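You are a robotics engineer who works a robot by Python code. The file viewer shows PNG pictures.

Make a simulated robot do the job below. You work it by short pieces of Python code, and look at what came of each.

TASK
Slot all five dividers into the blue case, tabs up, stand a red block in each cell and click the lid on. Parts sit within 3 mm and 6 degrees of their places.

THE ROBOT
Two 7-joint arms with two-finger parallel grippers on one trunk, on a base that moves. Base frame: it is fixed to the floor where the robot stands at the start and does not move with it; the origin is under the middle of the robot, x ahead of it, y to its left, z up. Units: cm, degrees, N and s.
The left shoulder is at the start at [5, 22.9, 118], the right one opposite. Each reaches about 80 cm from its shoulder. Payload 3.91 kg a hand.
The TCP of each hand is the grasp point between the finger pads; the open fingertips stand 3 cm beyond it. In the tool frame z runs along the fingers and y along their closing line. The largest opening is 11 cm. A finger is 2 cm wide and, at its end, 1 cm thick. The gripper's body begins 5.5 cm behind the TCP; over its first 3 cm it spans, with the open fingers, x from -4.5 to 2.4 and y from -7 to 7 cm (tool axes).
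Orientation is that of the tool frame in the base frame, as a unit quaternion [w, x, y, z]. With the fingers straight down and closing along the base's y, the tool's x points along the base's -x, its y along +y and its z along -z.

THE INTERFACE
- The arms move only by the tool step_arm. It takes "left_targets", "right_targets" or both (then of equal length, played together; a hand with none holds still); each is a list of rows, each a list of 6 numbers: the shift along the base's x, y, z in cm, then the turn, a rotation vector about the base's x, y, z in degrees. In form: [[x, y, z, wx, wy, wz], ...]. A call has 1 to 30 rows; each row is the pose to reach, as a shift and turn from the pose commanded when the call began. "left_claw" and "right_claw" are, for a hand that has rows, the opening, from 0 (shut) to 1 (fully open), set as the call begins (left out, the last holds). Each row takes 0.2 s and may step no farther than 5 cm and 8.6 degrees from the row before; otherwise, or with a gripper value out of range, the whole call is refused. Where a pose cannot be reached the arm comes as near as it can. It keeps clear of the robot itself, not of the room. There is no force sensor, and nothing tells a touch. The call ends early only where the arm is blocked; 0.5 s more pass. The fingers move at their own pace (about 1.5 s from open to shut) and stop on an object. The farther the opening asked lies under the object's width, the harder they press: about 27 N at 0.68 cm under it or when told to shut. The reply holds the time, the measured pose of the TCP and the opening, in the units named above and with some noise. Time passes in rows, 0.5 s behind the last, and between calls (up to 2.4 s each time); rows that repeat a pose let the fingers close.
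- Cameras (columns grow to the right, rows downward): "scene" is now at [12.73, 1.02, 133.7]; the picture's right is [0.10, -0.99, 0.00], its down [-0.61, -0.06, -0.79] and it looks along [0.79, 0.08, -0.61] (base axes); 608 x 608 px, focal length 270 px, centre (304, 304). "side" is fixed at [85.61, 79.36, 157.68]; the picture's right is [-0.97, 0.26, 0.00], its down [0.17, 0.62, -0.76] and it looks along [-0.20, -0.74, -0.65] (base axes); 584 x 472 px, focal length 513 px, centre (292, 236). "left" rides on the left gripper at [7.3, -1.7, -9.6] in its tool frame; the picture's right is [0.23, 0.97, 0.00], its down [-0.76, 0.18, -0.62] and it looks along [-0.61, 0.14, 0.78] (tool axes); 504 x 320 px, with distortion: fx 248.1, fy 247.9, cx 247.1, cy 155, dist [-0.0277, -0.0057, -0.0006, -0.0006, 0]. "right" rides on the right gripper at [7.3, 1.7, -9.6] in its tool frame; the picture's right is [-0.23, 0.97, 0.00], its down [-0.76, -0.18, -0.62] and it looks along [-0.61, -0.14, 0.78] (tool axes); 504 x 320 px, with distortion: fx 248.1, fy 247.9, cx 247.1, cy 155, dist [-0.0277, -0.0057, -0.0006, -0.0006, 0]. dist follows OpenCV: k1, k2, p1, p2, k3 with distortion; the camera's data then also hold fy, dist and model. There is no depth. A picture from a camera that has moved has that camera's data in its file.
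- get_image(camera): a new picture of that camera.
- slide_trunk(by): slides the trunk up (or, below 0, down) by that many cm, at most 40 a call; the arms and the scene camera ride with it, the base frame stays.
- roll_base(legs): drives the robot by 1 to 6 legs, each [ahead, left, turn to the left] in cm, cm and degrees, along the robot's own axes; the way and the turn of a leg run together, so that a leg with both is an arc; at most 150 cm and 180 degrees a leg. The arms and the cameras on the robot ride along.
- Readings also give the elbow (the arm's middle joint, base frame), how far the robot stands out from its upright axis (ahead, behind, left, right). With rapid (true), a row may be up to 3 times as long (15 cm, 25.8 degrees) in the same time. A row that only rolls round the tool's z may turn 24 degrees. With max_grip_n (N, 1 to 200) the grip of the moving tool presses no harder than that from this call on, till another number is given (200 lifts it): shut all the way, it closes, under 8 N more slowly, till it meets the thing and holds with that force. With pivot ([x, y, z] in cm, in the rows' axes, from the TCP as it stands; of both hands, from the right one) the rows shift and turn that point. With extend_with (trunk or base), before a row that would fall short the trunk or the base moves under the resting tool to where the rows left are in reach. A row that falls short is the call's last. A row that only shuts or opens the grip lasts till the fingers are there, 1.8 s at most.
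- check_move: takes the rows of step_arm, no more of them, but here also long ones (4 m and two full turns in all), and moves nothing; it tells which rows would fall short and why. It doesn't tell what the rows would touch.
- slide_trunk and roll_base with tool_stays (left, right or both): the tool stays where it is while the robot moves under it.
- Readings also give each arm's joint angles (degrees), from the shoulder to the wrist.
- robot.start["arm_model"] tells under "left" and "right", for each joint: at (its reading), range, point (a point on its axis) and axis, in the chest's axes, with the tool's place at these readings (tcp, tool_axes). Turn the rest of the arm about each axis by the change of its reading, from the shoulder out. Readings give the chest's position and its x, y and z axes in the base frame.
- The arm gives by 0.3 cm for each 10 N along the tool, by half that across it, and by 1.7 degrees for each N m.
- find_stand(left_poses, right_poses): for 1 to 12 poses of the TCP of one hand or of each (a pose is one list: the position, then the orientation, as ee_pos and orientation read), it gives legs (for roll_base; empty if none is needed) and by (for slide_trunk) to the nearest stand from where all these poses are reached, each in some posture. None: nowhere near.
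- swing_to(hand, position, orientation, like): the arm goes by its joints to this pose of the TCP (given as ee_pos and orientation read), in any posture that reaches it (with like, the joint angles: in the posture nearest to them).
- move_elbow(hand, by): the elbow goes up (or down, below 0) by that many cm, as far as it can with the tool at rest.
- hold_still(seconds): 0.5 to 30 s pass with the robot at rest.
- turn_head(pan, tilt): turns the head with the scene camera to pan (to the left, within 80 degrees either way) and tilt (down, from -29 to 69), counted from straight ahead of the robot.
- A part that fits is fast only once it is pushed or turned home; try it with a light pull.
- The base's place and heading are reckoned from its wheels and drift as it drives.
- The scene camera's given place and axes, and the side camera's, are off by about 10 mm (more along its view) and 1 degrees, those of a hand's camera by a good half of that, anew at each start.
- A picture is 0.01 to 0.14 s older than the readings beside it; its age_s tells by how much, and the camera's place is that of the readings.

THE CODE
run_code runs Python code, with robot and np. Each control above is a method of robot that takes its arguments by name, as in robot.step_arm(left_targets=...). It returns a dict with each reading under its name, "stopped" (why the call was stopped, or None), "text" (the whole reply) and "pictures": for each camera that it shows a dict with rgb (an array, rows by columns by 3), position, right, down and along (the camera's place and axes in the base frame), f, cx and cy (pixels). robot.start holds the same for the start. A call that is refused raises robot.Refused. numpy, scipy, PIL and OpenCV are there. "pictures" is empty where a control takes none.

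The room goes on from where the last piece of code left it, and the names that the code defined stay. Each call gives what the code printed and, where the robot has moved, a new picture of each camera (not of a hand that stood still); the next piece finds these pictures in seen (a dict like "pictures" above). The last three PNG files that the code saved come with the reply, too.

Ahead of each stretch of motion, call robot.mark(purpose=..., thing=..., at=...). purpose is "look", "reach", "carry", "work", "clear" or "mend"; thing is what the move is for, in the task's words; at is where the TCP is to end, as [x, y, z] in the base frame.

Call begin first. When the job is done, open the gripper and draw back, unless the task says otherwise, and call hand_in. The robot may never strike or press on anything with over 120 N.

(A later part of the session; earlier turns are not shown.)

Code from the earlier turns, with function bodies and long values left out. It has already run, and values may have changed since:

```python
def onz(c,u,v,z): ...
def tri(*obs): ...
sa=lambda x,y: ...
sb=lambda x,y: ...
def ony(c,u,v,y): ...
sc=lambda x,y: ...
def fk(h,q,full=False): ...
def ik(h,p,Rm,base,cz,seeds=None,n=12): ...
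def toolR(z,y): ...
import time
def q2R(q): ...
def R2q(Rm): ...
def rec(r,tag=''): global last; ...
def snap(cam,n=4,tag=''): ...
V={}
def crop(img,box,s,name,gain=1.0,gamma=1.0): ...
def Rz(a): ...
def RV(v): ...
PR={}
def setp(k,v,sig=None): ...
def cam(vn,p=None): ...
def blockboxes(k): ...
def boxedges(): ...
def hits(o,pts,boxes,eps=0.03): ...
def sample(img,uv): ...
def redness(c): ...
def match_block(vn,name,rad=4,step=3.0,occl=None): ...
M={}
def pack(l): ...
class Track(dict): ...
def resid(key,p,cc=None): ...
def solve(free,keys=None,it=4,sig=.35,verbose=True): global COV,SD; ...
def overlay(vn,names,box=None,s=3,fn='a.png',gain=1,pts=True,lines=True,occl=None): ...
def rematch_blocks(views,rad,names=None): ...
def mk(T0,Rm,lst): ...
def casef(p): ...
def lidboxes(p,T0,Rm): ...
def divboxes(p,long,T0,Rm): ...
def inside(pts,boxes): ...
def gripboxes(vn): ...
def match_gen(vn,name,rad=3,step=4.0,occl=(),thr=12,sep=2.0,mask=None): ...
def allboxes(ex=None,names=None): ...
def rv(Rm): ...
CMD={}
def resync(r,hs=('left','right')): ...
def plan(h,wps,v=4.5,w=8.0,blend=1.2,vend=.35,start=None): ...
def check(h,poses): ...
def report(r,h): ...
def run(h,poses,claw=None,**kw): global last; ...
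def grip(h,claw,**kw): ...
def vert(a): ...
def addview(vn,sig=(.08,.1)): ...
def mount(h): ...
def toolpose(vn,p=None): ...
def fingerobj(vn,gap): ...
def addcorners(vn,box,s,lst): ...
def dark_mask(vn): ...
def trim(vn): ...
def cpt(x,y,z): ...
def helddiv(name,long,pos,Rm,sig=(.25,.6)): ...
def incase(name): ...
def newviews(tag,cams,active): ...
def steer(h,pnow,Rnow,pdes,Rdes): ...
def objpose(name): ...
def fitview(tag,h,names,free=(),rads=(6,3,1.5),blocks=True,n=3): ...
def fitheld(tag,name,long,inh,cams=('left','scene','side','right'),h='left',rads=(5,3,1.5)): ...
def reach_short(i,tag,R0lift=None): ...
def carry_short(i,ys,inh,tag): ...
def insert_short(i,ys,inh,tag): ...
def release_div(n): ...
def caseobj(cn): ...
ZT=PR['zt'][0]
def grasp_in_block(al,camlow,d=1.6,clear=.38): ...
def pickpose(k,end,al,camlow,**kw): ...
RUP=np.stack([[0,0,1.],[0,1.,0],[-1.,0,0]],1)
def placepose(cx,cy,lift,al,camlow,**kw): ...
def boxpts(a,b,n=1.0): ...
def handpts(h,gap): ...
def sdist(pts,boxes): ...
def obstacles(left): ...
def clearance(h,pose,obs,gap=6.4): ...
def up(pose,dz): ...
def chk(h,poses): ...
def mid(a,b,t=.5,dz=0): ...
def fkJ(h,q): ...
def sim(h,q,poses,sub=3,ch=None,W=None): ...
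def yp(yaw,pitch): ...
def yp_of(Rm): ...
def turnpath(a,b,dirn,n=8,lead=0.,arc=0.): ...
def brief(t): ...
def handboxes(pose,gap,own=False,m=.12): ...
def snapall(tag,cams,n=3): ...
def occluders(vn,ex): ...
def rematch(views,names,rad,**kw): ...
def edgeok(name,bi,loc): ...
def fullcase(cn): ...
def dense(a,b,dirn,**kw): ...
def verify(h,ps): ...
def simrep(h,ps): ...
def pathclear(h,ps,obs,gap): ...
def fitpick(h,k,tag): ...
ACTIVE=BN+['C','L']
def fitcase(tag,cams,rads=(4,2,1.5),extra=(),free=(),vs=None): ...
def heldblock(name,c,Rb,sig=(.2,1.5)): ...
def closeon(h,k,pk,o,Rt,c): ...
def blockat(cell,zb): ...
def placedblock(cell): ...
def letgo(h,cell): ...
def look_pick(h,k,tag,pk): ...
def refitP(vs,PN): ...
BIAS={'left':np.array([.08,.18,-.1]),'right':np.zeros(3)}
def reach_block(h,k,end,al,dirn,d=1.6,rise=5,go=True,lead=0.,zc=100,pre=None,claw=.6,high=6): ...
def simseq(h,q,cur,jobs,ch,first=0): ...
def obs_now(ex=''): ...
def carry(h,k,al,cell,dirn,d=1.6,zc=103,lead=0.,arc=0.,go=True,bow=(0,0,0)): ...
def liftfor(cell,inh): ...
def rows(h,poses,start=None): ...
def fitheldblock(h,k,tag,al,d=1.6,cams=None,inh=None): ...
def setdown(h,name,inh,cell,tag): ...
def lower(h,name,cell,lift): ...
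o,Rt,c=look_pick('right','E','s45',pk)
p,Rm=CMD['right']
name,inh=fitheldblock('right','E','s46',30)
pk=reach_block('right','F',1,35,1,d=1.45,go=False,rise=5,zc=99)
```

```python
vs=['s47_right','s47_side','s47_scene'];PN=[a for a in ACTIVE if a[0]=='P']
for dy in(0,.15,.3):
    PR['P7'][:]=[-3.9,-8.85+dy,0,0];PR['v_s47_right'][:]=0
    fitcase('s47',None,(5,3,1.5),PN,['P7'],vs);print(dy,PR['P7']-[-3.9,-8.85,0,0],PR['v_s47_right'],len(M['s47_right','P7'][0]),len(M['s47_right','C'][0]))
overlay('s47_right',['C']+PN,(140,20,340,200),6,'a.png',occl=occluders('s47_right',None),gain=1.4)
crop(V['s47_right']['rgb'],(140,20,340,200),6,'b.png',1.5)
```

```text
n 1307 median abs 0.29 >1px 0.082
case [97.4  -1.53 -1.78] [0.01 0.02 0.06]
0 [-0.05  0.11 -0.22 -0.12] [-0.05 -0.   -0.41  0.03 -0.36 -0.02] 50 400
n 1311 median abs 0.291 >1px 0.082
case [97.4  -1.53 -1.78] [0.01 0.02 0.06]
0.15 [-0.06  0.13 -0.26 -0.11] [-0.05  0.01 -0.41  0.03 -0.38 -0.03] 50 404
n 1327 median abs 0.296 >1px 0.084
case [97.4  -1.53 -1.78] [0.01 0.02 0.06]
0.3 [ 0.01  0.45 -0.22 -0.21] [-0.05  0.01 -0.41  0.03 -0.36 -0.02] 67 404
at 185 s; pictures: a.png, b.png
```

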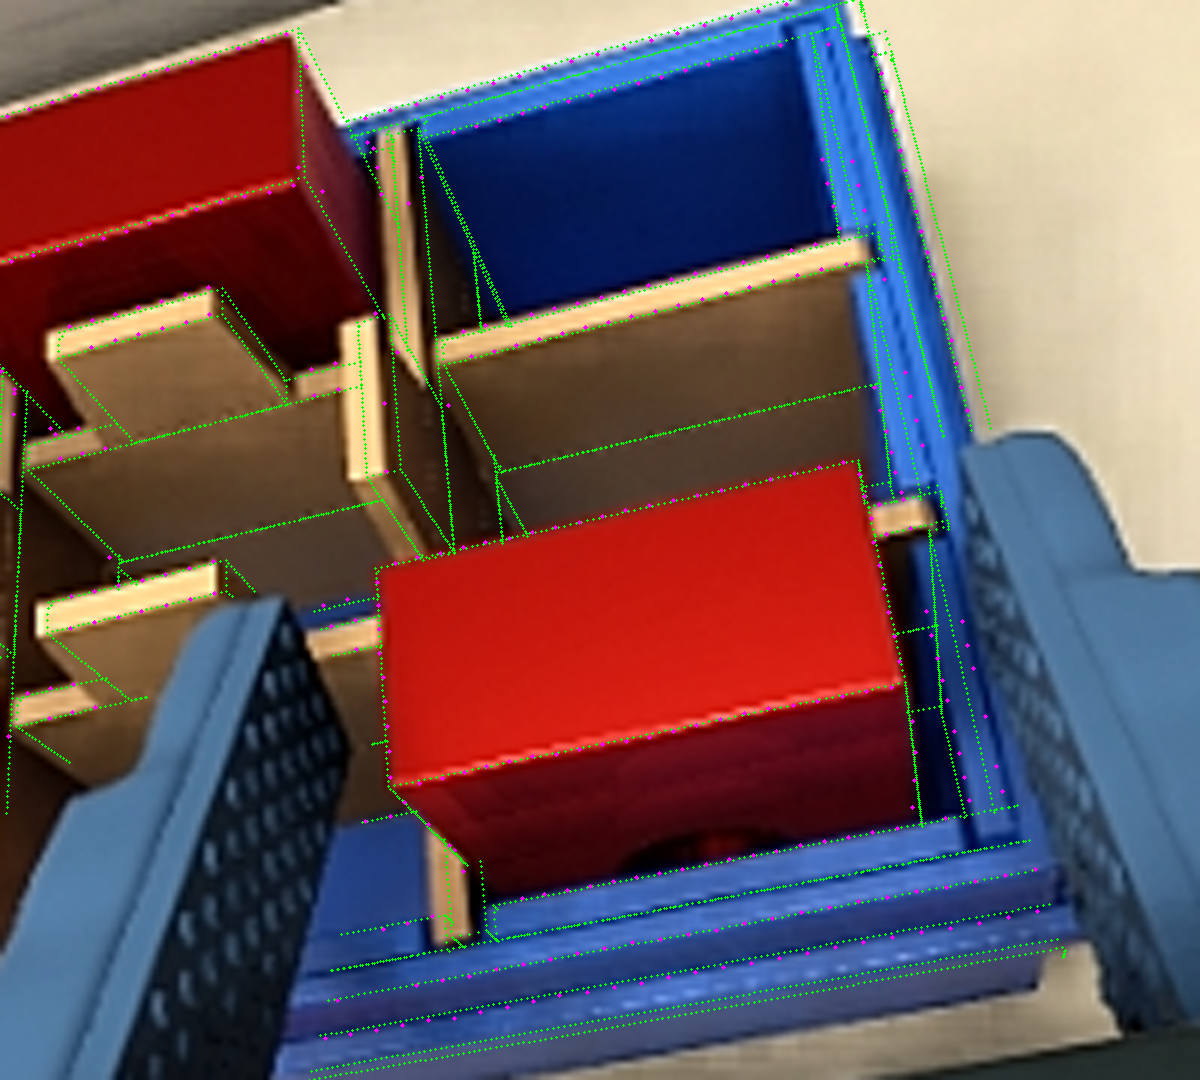

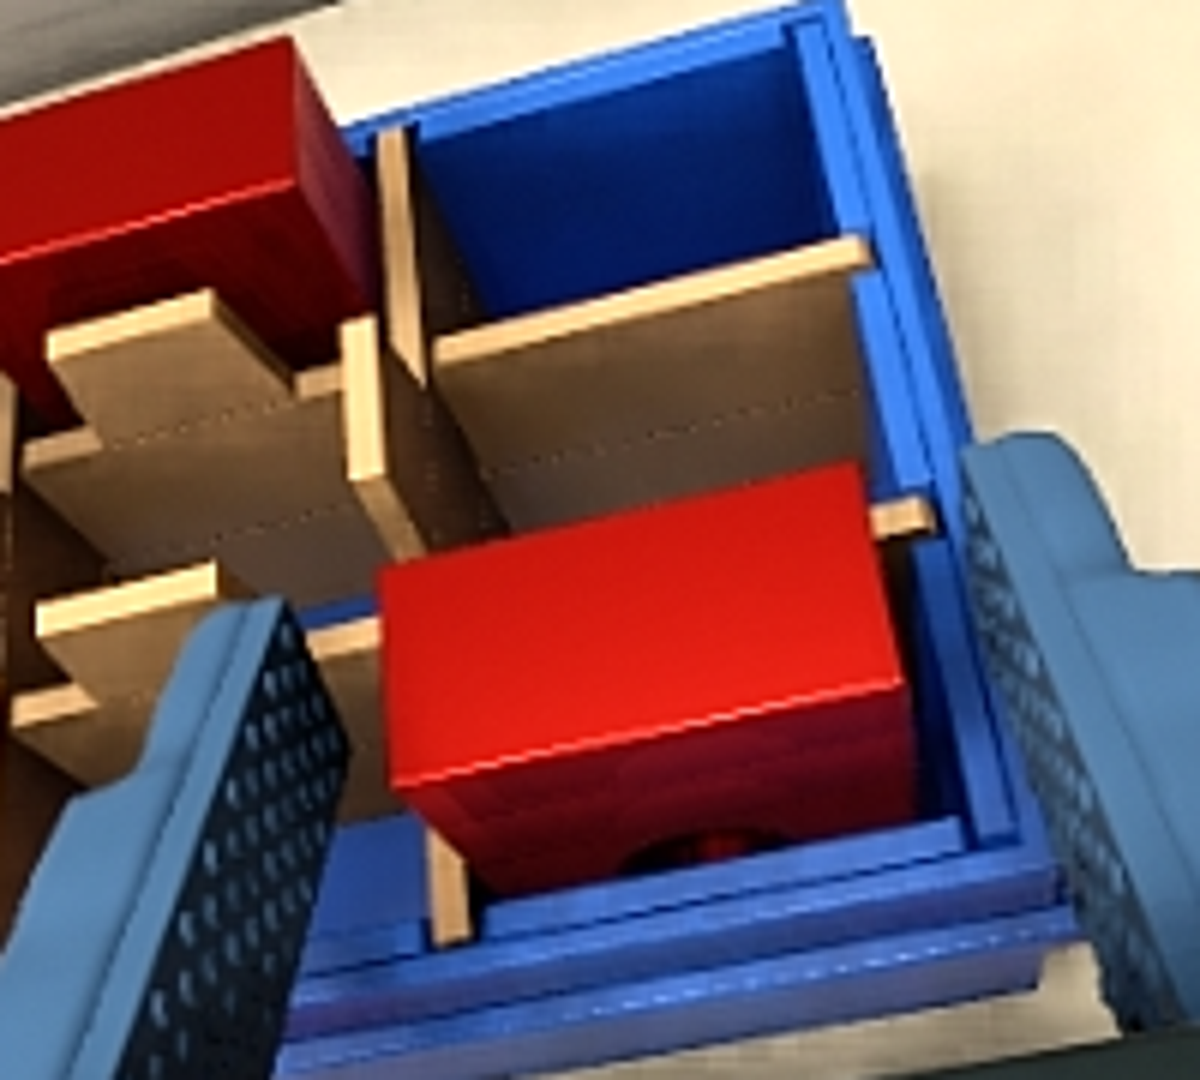

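```python
def inl(vn,names):
    return sum(int((abs(resid((vn,n_),PR))<.5).sum()) for n_ in names if (vn,n_) in M)
def bestview(vn,names,offs=((0,0,0),(0,-.22,-.15),(0,.22,-.15),(-.2,-.1,-.2))):
    res=[]
    for o_ in offs:
        PR['v_'+vn][:]=np.r_[o_,0,0,0]
        for rad in(3,2,1.5):
            rematch([vn],names,rad,step=4);solve(['v_'+vn],[(vn,n_) for n_ in names],sig=max(.3,.22*rad),it=2,verbose=False)
        res.append((inl(vn,names),PR['v_'+vn].copy()))
    print([(n_,v_[:3].round(2).tolist()) for n_,v_ in res]);PR['v_'+vn][:]=max(res,key=lambda x:x[0])[1]
t=time.time();bestview('s47_right',['C']+PN[:-1]);print(time.time()-t)
PR['P7'][:]=[-3.9,-8.85+.2,0,0]
fitcase('s47',None,(2.5,1.5),PN,['P7'],vs);print(PR['P7']-[-3.9,-8.85,0,0],PR['v_s47_right'])
overlay('s47_right',['C']+PN,(140,20,340,200),6,'a.png',occl=occluders('s47_right',None),gain=1.4)
```

```text
[(401, [-0.07, 0.16, -0.36]), (506, [-0.05, -0.22, -0.26]), (403, [-0.06, 0.22, -0.32]), (500, [-0.05, -0.21, -0.24])]
54.85113072395325
n 1395 median abs 0.282 >1px 0.08
case [97.39 -1.53 -1.81] [0.01 0.02 0.06]
[-0.04  0.23 -0.15 -0.11] [-0.05 -0.21 -0.25  0.05 -0.09  0.02]
at 185 s; pictures: a.png
```

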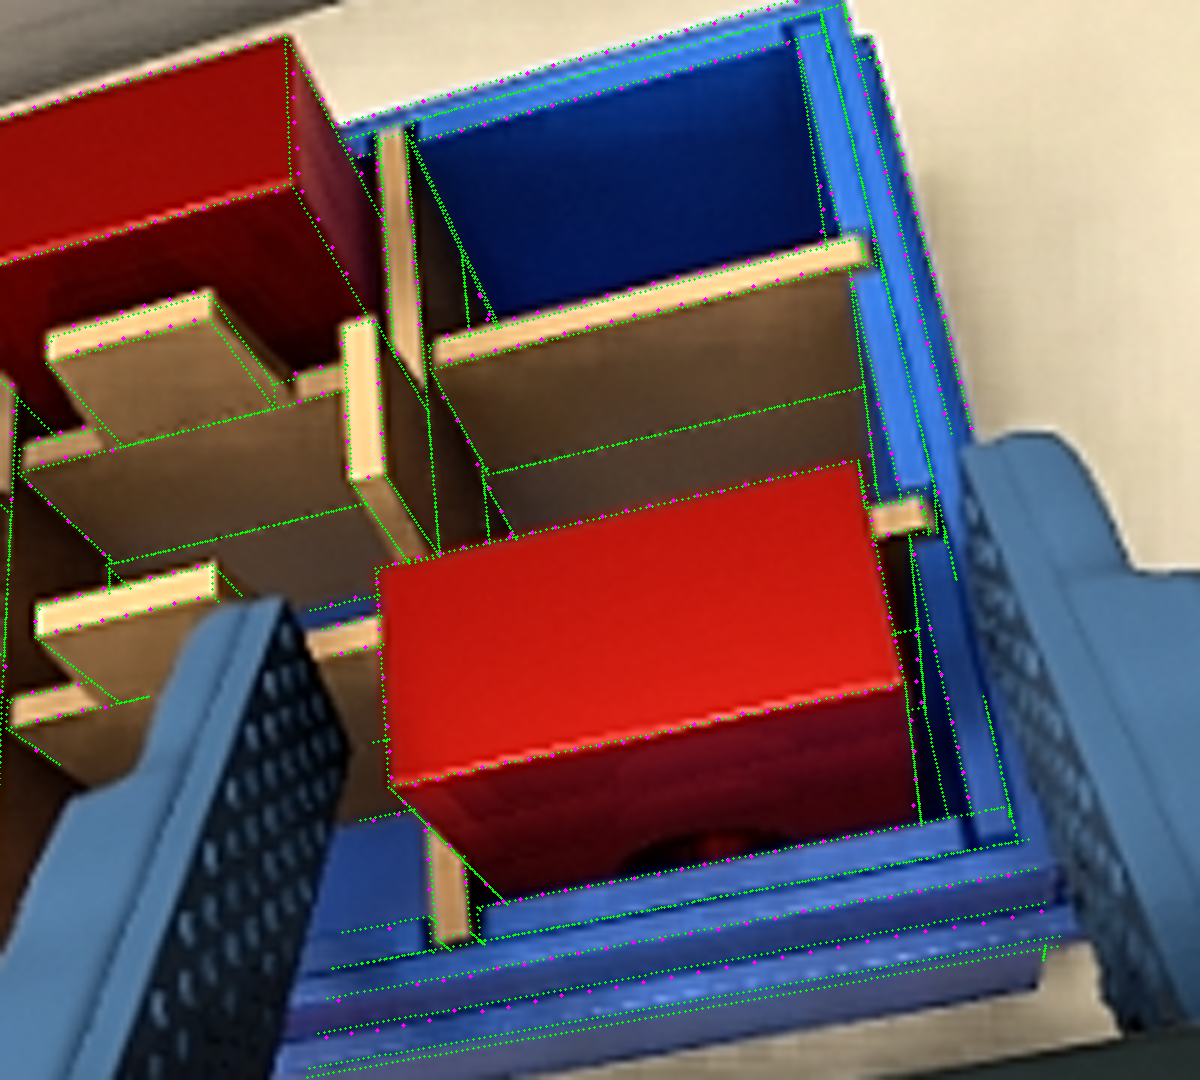

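```python
PR['P7'][3]=0
_sa=snapall
def snapall(tag,cams,n=3):
    vs=_sa(tag,cams,n)
    for v in vs:
        if V[v]['cam']=='right': PR['v_'+v][:3]=[-.1,-.12,-.18]
    return vs
def blockat(cell,zb): return cpt(cell[0]-.03,cell[1]-.04,zb+3.75),Rz(PR['C'][2])@RUP
BIAS['right']=np.array([0,0,-.05])
pk=reach_block('right','F',1,35,1,d=1.45,rise=5,zc=99)
o,Rt,c=look_pick('right','F','s48',pk)
ps=carry('right','F',35,(0,-8.85),-1,d=1.45,go=False)
```

```text
21 [0.8 1.3 3.2 4.3 4.5 4.4 4.4 4.8 5.5 6.5 7.8 9.5 9.4 9.2 8.9 8.1 6.2 3.9 1.9 0.8 0.4]
sim end [  89.    9. -124.   51.  -86.   93.  -29.] elbow [ 75. -37. 116.] min elbow z 115.7 err 0.0
ok
right t 189.3 stop None cmd [ 93.51 -32.23  87.21] err [0.23 0.01 0.32] rot [-0.06 -0.21 -0.17] gap 6.55 q [87.8, 8.6, -122.2, 49.8, -87.6, 94.4, -29.2] chest 117.74
n 132 median abs 0.098 >1px 0.03
seen-cmd [0.25 0.01 0.08] [-0.13 -0.21 -0.01]
block in tool [-2.72 -0.24  4.72] planned [-2.71 -0.    4.56] yaw off [-0.13 -0.21 -0.01]
block [ 3.8  3.8  5.2  8.  10.3 12.6 14.5 13.2 11.7 10.1  8.1  5.7  3.7  2.3  2.4  2.7  2.7  2.1  1.1  0.7] 
hand [0.9 2.8 6.3 8.4 8.2 8.3 8.1 8.1 8.4 9.1 9.6 8.9 8.4 8.3 8.5 8.7 8.8 7.9 6.8 6.4]
sim end [ 101.    8. -115.   96. -139.   72.  108.] elbow [ 74. -37. 123.] min elbow z 115.7 err 0.0
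20 ok
at 189 s; pictures: scene, right, side, b.png
```

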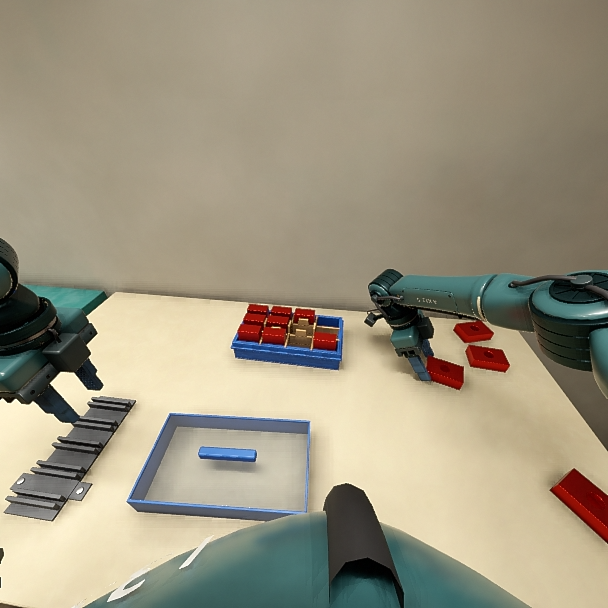

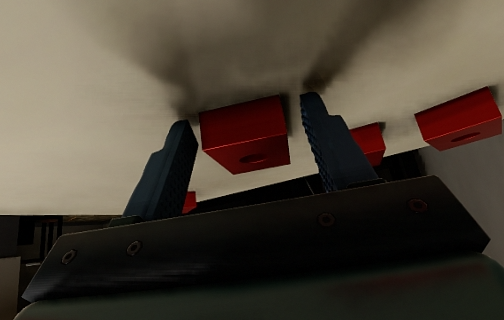

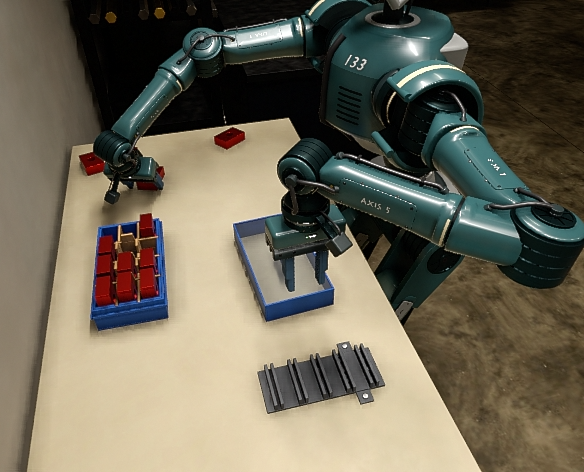

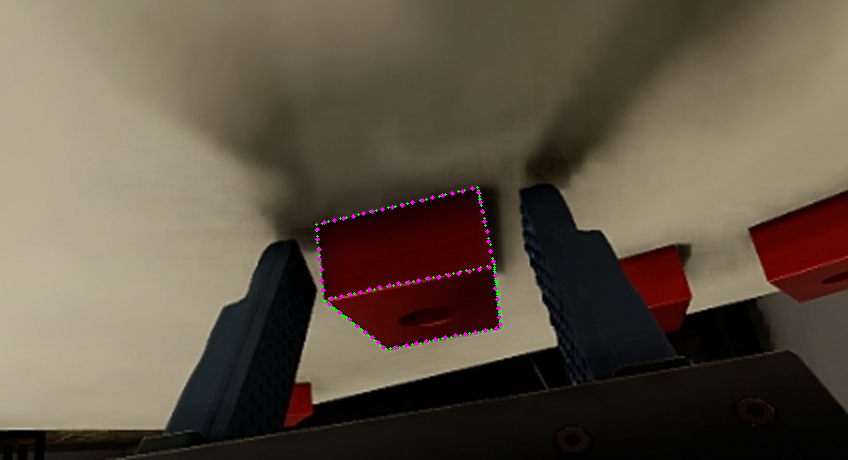

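```python
closeon('right','F',pk,o,Rt,c)
carry('right','F',35,(0,-8.85),-1,d=1.45)
name,inh=fitheldblock('right','F','s49',35,d=1.45);print(PR['v_s49_right'])
```

```text
right t 190.2 stop None cmd [ 93.26 -32.24  87.09] err [0.21 0.08 0.16] rot [-0.13 -0.17 -0.34] gap 4.98 q [88.0, 9.1, -122.3, 51.0, -87.7, 94.2, -28.4] chest 117.74
block [ 3.9  3.9  5.2  8.  10.3 12.6 14.6 13.2 11.7 10.2  8.1  5.8  3.7  2.3  2.4  2.7  2.7  2.1  1.1  0.7] 
hand [0.8 2.7 6.2 8.7 8.4 8.5 8.3 8.3 8.6 9.2 9.6 8.9 8.4 8.3 8.5 8.7 8.8 7.9 6.8 6.4]
sim end [ 101.    8. -115.   96. -139.   72.  108.] elbow [ 74. -37. 123.] min elbow z 115.7 err 0.0
20 ok
right t 194.5 stop None cmd [ 94.93 -10.31 100.06] err [ 0.04 -0.04  0.25] rot [ 0.29  0.33 -0.23] gap 4.98 q [103.1, 8.2, -116.4, 96.1, -137.4, 71.4, 108.5] chest 117.56
elbow [73.91, -36.75, 123.56]
n 936 median abs 0.203 >1px 0.047
case [97.39 -1.53 -1.85] [0.01 0.02 0.05]
seen-cmd [-0.1  -0.03 -0.15] [ 0.23  0.38 -0.03]
block bottom in case [-0.14 -8.84  7.57] rot [0.4  0.15 0.15] sd [0.02 0.03 0.05 0.55 0.16 0.3 ] in hand [-2.71  0.01  4.55] nominal [-2.71  0.    4.56]
[-0.1  -0.07 -0.13  0.01  0.09  0.13]
at 195 s; pictures: scene, right, side, a.png
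```

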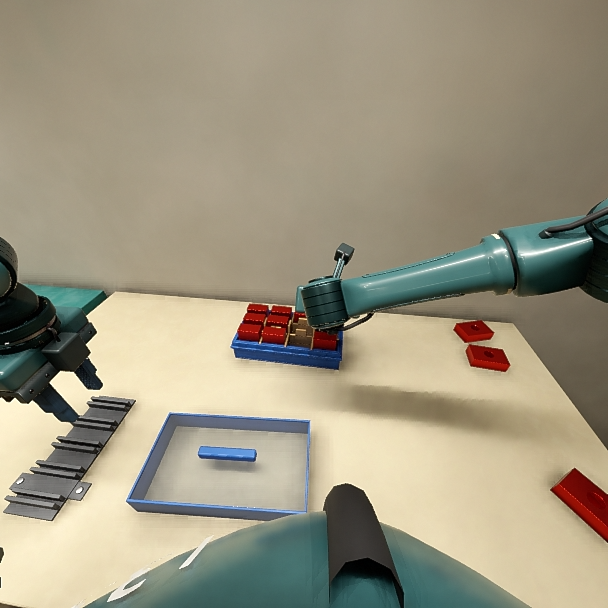

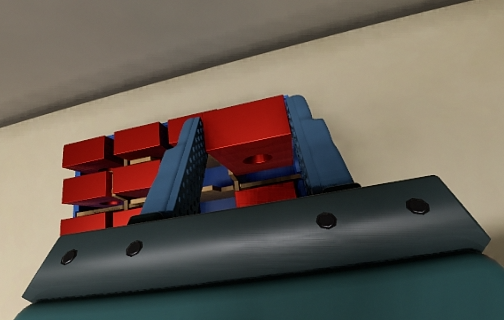

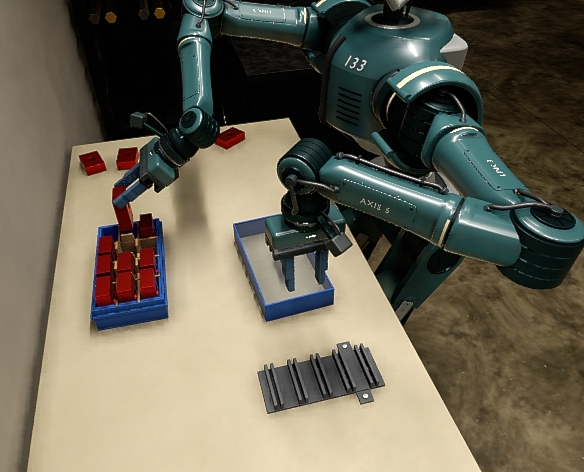

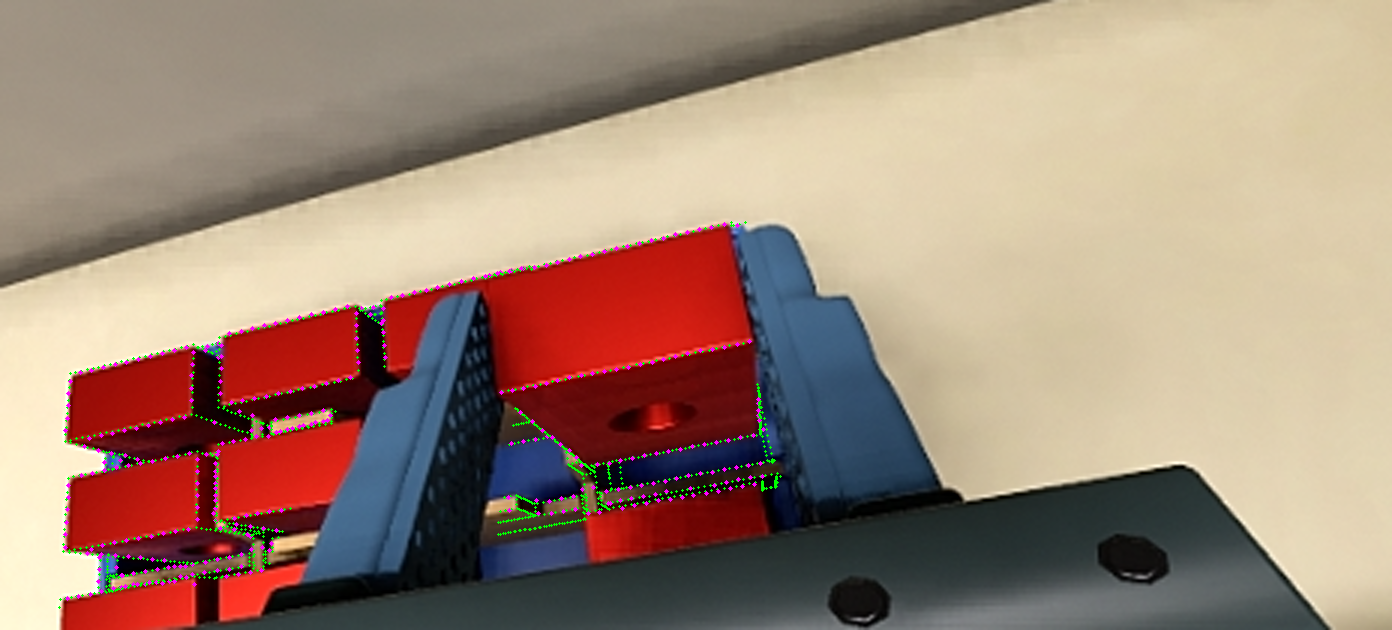

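```python
setdown('right',name,inh,(0,-8.85),'s50');print(PR['v_s50_right'])
pk=reach_block('right','H',1,35,1,d=1.45,go=False,rise=4,zc=98.5)
```

```text
finger over bottom 6.04 level 7.359999999999999
right t 196.4 stop None cmd [ 95.02 -10.29  93.81] err [0.06 0.12 0.03] rot [ 0.33 -0.04  0.12] gap 4.98 q [95.6, 5.6, -120.9, 91.8, -145.2, 69.9, 113.5] chest 117.75
right t 196.9 stop None cmd [ 95.02 -10.29  93.81] err [0.08 0.11 0.05] rot [ 0.28 -0.04 -0.04] gap 6.56 q [95.6, 5.6, -120.8, 91.8, -145.2, 69.9, 113.5] chest 117.76
n 1217 median abs 0.242 >1px 0.058
case [97.39 -1.53 -1.86] [0.01 0.02 0.06]
P8 (0, -8.85) off [ 0.08 -0.12 -0.02 -0.03] [0.02 0.01 0.24 0.04]
seen-cmd [-0.02 -0.11 -0.14] [0.21 0.1  0.15]
[-0.04 -0.21 -0.13 -0.07  0.08  0.16]
21 [0.8 2.1 3.5 4.  4.  4.1 5.3 6.8 8.5 7.4 6.6 6.2 6.2 6.5 6.6 6.8 4.4 2.1 1.1 0.8 0.4]
sim end [  90.   17. -132.   48.  -89.   81.  -50.] elbow [ 74. -41. 117.] min elbow z 116.7 err 0.0
ok
at 197 s; pictures: scene, right, side, c.png
```

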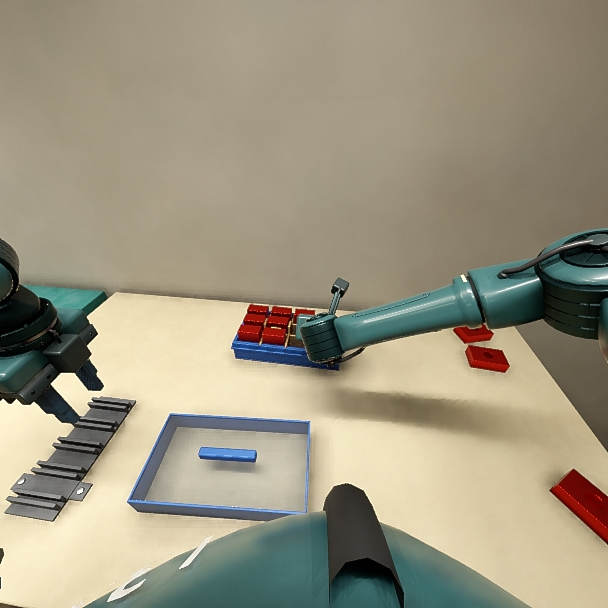

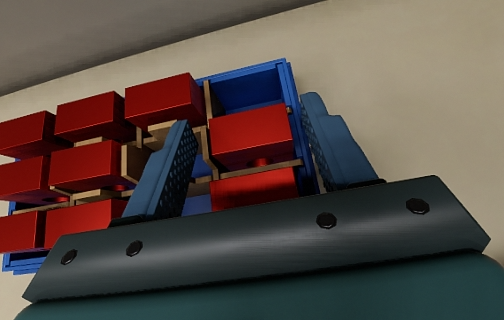

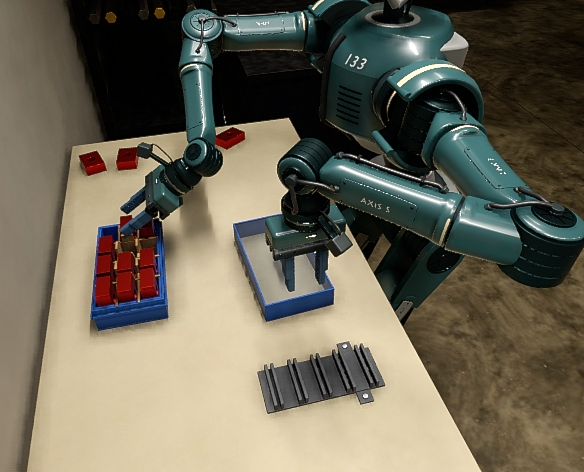

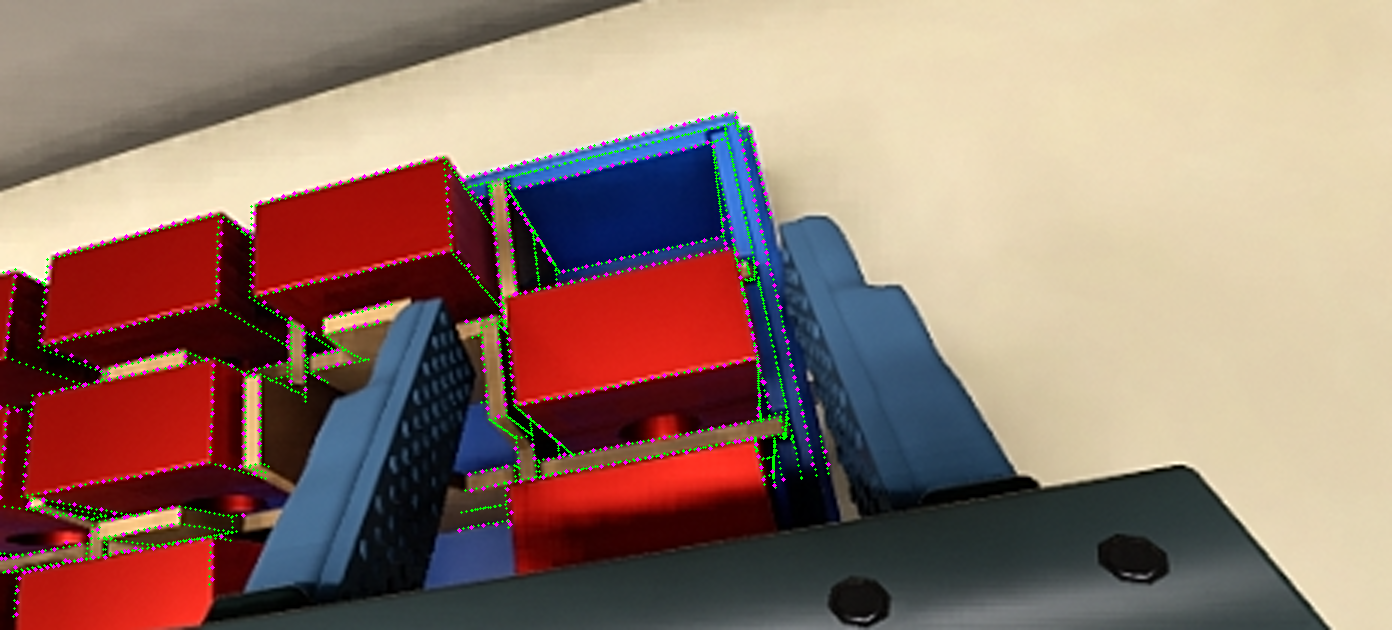

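```python
def blockat(cell,zb): return cpt(cell[0]-.03,cell[1]-.0,zb+3.75),Rz(PR['C'][2])@RUP
BIAS['right']=np.array([.15,0,0])
pk=reach_block('right','H',1,35,1,d=1.45,rise=4,zc=98.5)
o,Rt,c=look_pick('right','H','s51',pk)
ps=carry('right','H',35,(3.9,-8.85),-1,d=1.45,go=False)
```

```text
21 [0.8 2.1 3.5 4.  4.  4.1 5.3 6.8 8.5 7.4 6.7 6.3 6.3 6.6 6.7 6.8 4.4 2.2 1.2 0.7 0.4]
sim end [  91.   17. -132.   49.  -89.   81.  -50.] elbow [ 74. -42. 117.] min elbow z 116.7 err 0.0
ok
right t 201.4 stop None cmd [ 97.69 -43.32  87.16] err [ 0.08 -0.04  0.27] rot [ 0.27 -0.27 -0.26] gap 6.56 q [88.4, 19.0, -124.2, 49.2, -96.1, 84.1, -49.7] chest 117.64
n 137 median abs 0.182 >1px 0.007
seen-cmd [0.04 0.01 0.03] [ 0.14 -0.32  0.08]
block in tool [-2.71  0.09  4.58] planned [-2.71 -0.    4.56] yaw off [ 0.14 -0.32  0.08]
block [ 3.1  3.1  4.6  7.4  9.2 10.4 11.6 12.5 12.3 12.1 11.9 11.3  8.6  5.8  3.4  2.5  2.7  2.7  1.9  1.   0.8] 
hand [0.8 2.2 4.4 7.3 6.7 6.  5.7 5.2 5.  5.2 5.7 6.6 7.8 9.1 8.5 8.5 8.8 8.6 7.6 6.4 6. ]
sim end [ 100.    8. -114.   87. -139.   67.  102.] elbow [ 74. -36. 122.] min elbow z 115.9 err 0.0
21 ok
at 201 s; pictures: scene, right, side, b.png
```

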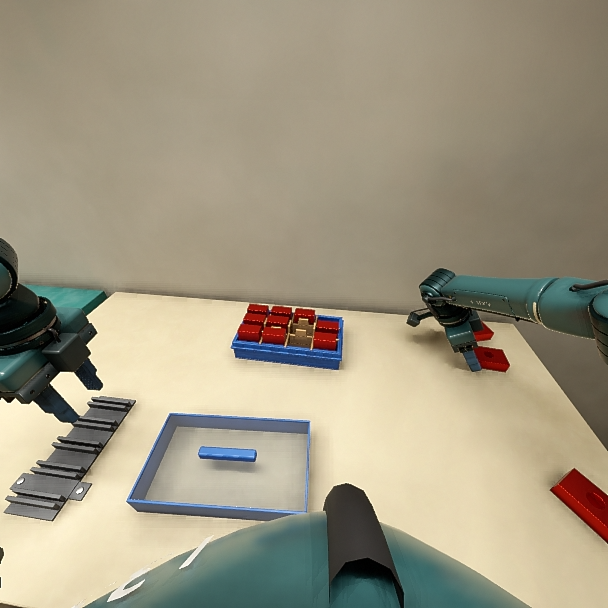

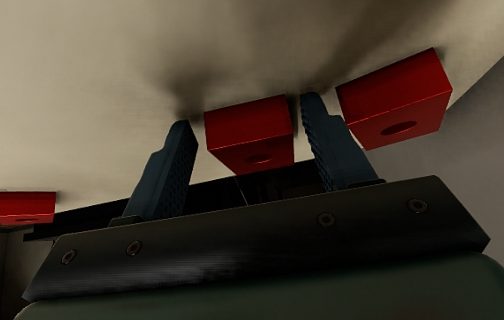

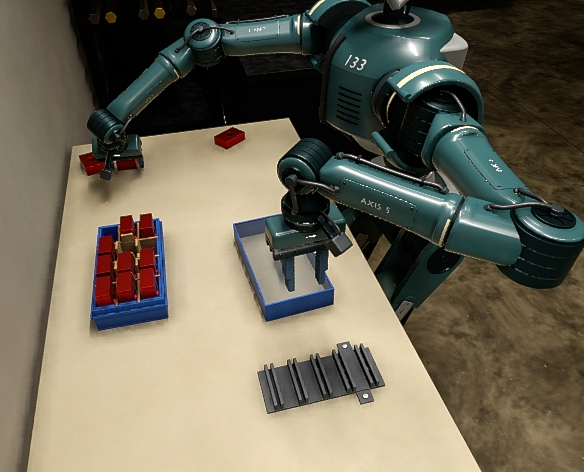

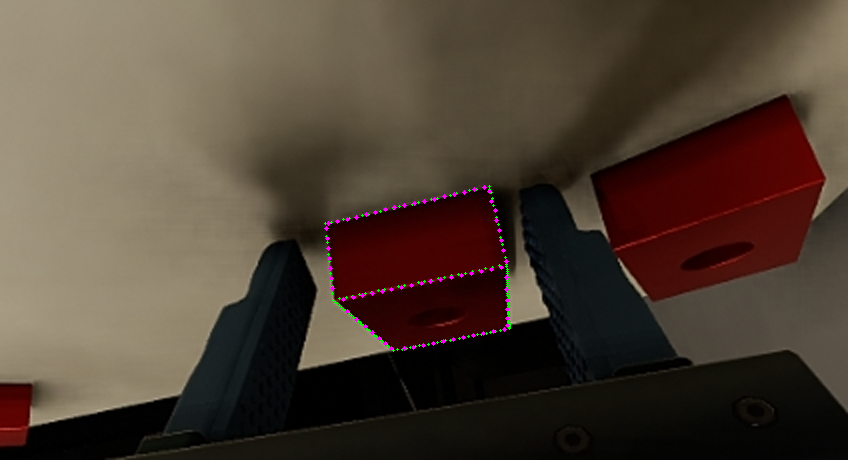

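```python
closeon('right','H',pk,o,Rt,c)
carry('right','H',35,(3.9,-8.85),-1,d=1.45)
name,inh=fitheldblock('right','H','s52',35,d=1.45);print(PR['v_s52_right'])
```

```text
right t 202.4 stop None cmd [ 97.8  -43.33  87.13] err [0.06 0.06 0.12] rot [-0.32 -0.27 -0.08] gap 4.96 q [88.2, 18.7, -124.3, 48.8, -96.3, 84.2, -49.6] chest 117.64
block [ 2.9  2.9  4.5  7.4  9.1 10.3 11.5 12.5 12.3 12.  11.8 11.3  8.6  5.8  3.4  2.5  2.7  2.7  1.9  1.   0.8] 
hand [0.8 2.  4.4 7.2 6.6 6.  5.6 5.1 4.9 5.1 5.7 6.6 7.8 9.1 8.5 8.5 8.8 8.6 7.6 6.4 6. ]
sim end [ 100.    8. -114.   87. -139.   67.  102.] elbow [ 74. -36. 122.] min elbow z 115.8 err 0.0
21 ok
right t 206.9 stop None cmd [ 98.83 -10.43 100.06] err [0.09 0.07 0.32] rot [-0.07  0.23  0.01] gap 4.96 q [100.5, 7.6, -114.6, 87.0, -137.3, 67.1, 101.6] chest 117.27
elbow [74.4, -36.01, 122.12]
n 872 median abs 0.207 >1px 0.049
case [97.4  -1.53 -1.82] [0.01 0.02 0.05]
seen-cmd [-0.04 -0.04  0.06] [-0.16  0.22  0.17]
block bottom in case [ 3.8  -8.89  7.72] rot [-0.06 -0.16  0.43] sd [0.02 0.03 0.05 0.5  0.16 0.29] in hand [-2.78 -0.01  4.55] nominal [-2.71  0.    4.56]
[ 0.02 -0.09 -0.06 -0.08  0.06  0.14]
at 207 s; pictures: scene, right, side, a.png
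```

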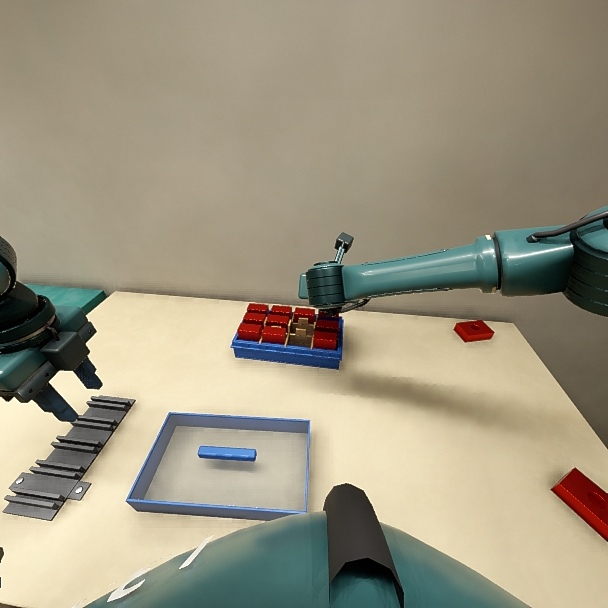

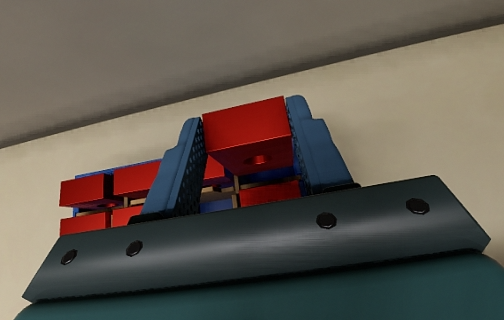

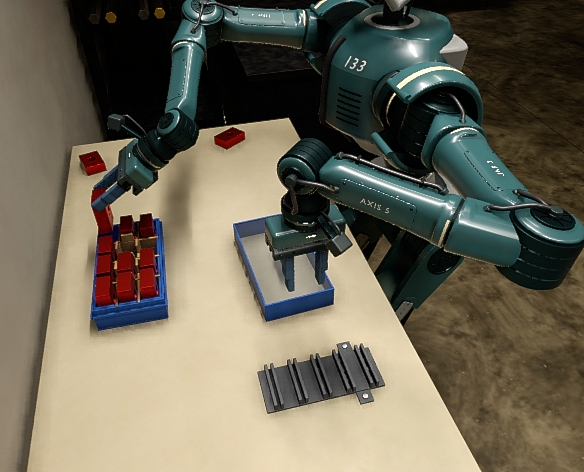

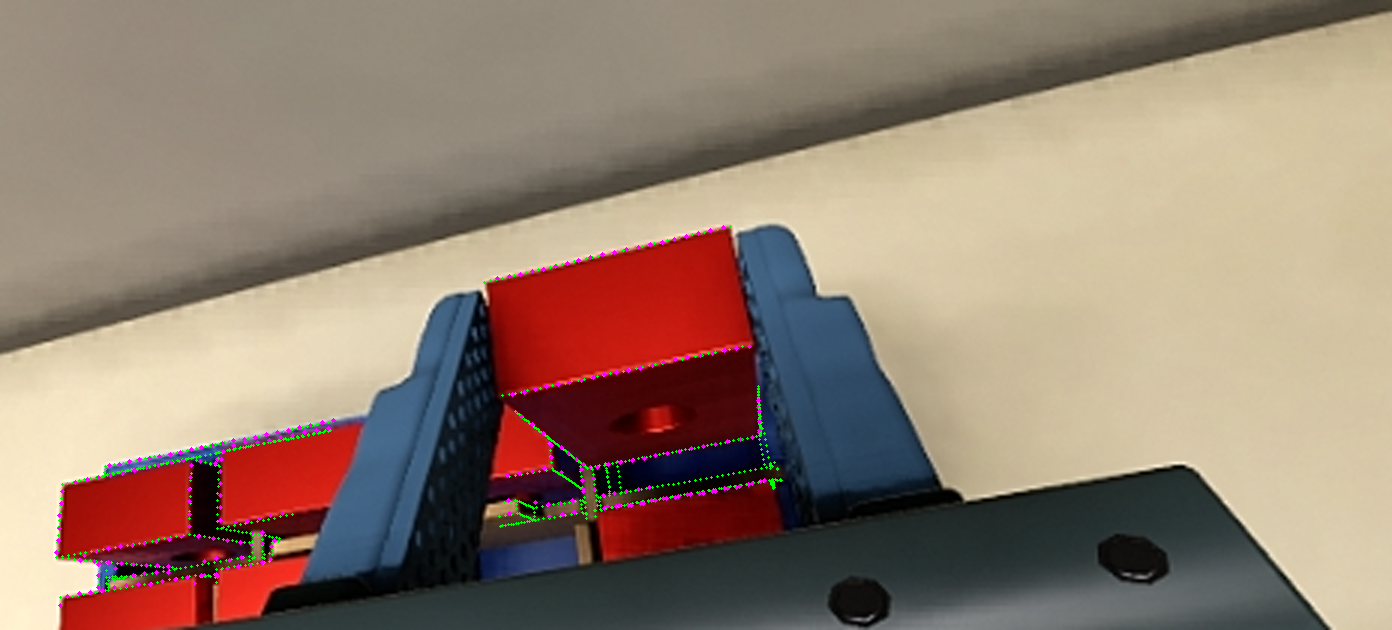

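```python
setdown('right',name,inh,(3.9,-8.85),'s53');print(PR['v_s53_right'])
_on2=obs_now
def obs_now(ex=''): return _on2(ex)+mk(np.array([0,0,ZT]),np.eye(3),[((112.7,-200,-50),(150,200,150))])
for al in(35,40,45): print(al,clearance('right',pickpose('G',1,al,1,d=1.45),obs_now('G'),6.6))
BIAS['right']=np.array([.15,0,0])
pk=reach_block('right','G',1,40,1,d=1.45,go=False,rise=3.5,zc=98,lead=.3)
```

```text
finger over bottom 6.09 level 8.17
right t 208.8 stop None cmd [ 98.92 -10.38  94.42] err [ 0.19 -0.05  0.05] rot [-0.18  0.07  0.03] gap 4.96 q [93.9, 5.4, -118.0, 83.0, -143.4, 65.3, 106.3] chest 117.64
right t 209.3 stop None cmd [ 98.92 -10.38  94.42] err [ 0.21 -0.04  0.09] rot [-0.18  0.07  0.03] gap 6.56 q [93.9, 5.4, -118.0, 82.9, -143.4, 65.3, 106.2] chest 117.63
n 913 median abs 0.256 >1px 0.055
case [97.39 -1.53 -1.83] [0.01 0.02 0.06]
P9 (3.9, -8.85) off [-0.07 -0.03 -0.39  0.09] [0.02 0.01 0.28 0.04]
seen-cmd [-0.07 -0.03 -0.03] [-0.4   0.02 -0.01]
[-0.09 -0.07 -0.07 -0.24  0.01  0.09]
35 {'body': np.float64(0.7), 'cam': np.float64(5.0), 'fin': np.float64(2.5)}
40 {'body': np.float64(0.9), 'cam': np.float64(3.9), 'fin': np.float64(2.5)}
45 {'body': np.float64(1.1), 'cam': np.float64(2.7), 'fin': np.float64(2.6)}
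24 [0.9 2.3 3.4 3.6 3.5 3.4 3.7 5.  5.6 4.5 3.7 3.3 3.  2.5 2.2 2.  1.8 1.4 1.2 1.1 1.1 1.1 0.7 0.4]
sim end [  84.    9. -134.   29.  -95.   70.  -75.] elbow [ 74. -37. 113.] min elbow z 113.3 err 0.0
ok
at 209 s; pictures: scene, right, side, c.png
```

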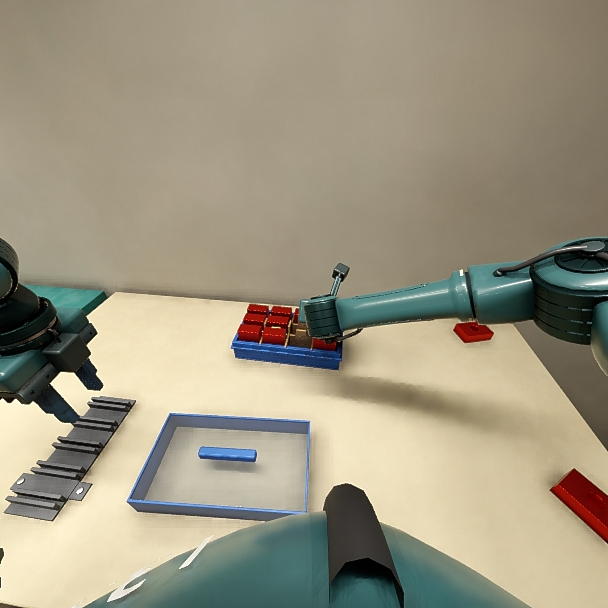

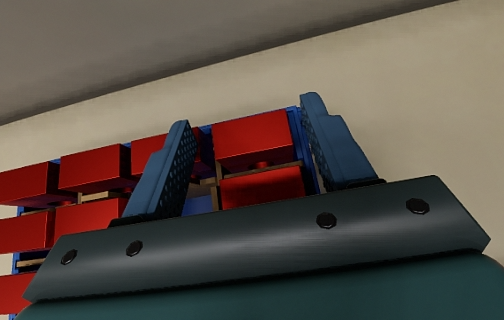

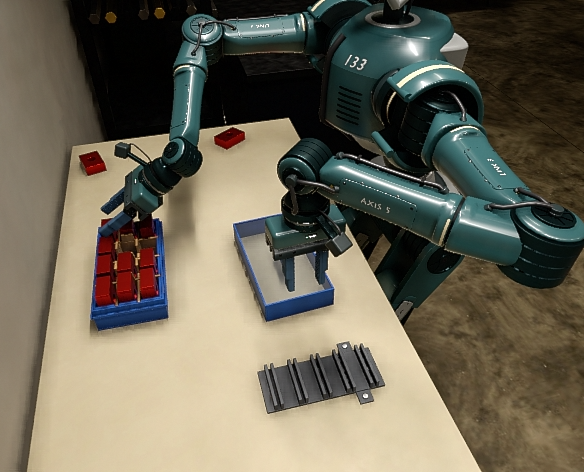

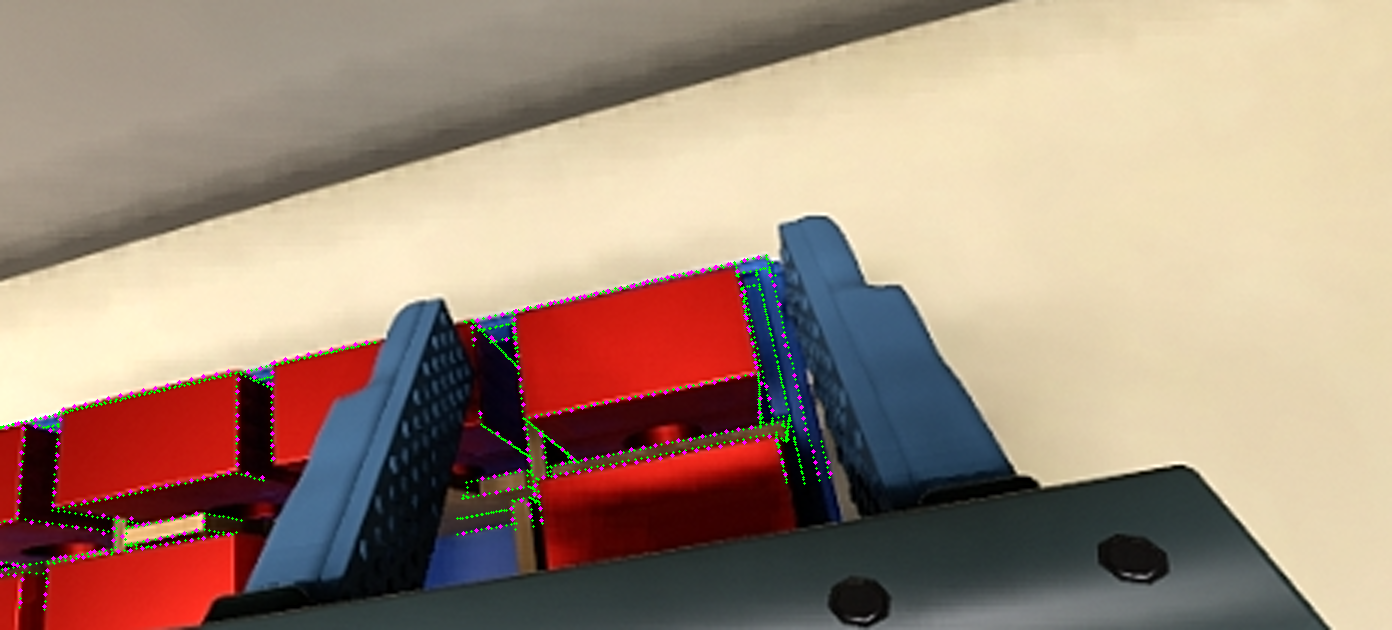

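```python
pk=reach_block('right','G',1,40,1,d=1.5,rise=3.5,zc=98,lead=.3)
o,Rt,c=look_pick('right','G','s54',pk)
ps=carry('right','G',40,(0,-2.95),-1,d=1.5,go=False,bow=(-1.5,0,0))
```

```text
24 [0.9 2.3 3.4 3.6 3.5 3.4 3.7 5.  5.6 4.5 3.7 3.2 3.  2.5 2.1 2.  1.8 1.4 1.2 1.1 1.1 1.1 0.7 0.4]
sim end [  84.    9. -134.   29.  -95.   70.  -75.] elbow [ 74. -37. 113.] min elbow z 113.3 err 0.0
ok
right t 214.6 stop None cmd [104.93 -43.72  87.07] err [ 0.27 -0.1   0.37] rot [-0.23 -0.24 -0.22] gap 6.56 q [82.6, 9.3, -125.1, 27.6, -102.8, 71.9, -75.8] chest 117.61
n 70 median abs 0.217 >1px 0.0
seen-cmd [0.18 0.02 0.17] [-0.12 -0.18 -0.12]
block in tool [-2.33 -0.03  4.92] planned [-2.44 -0.    4.78] yaw off [-0.12 -0.18 -0.12]
block [ 2.9  2.9  3.   3.8  5.3  7.1  8.1  8.8  9.5 10.2 10.7 11.2  9.4  6.6  3.8  2.3  2.2  2.2  2.4  2.4  1.8  0.9  0.6] 
hand [0.8 1.1 1.1 1.3 1.9 2.8 3.1 3.6 4.2 4.2 4.5 5.  5.9 7.1 8.4 8.3 8.4 8.5 8.6 8.4 7.4 6.3 5.8]
sim end [ 102.   -2. -114.   84. -128.   70.  103.] elbow [ 74. -31. 123.] min elbow z 113.0 err 0.0
23 ok
at 215 s; pictures: scene, right, side, b.png
```

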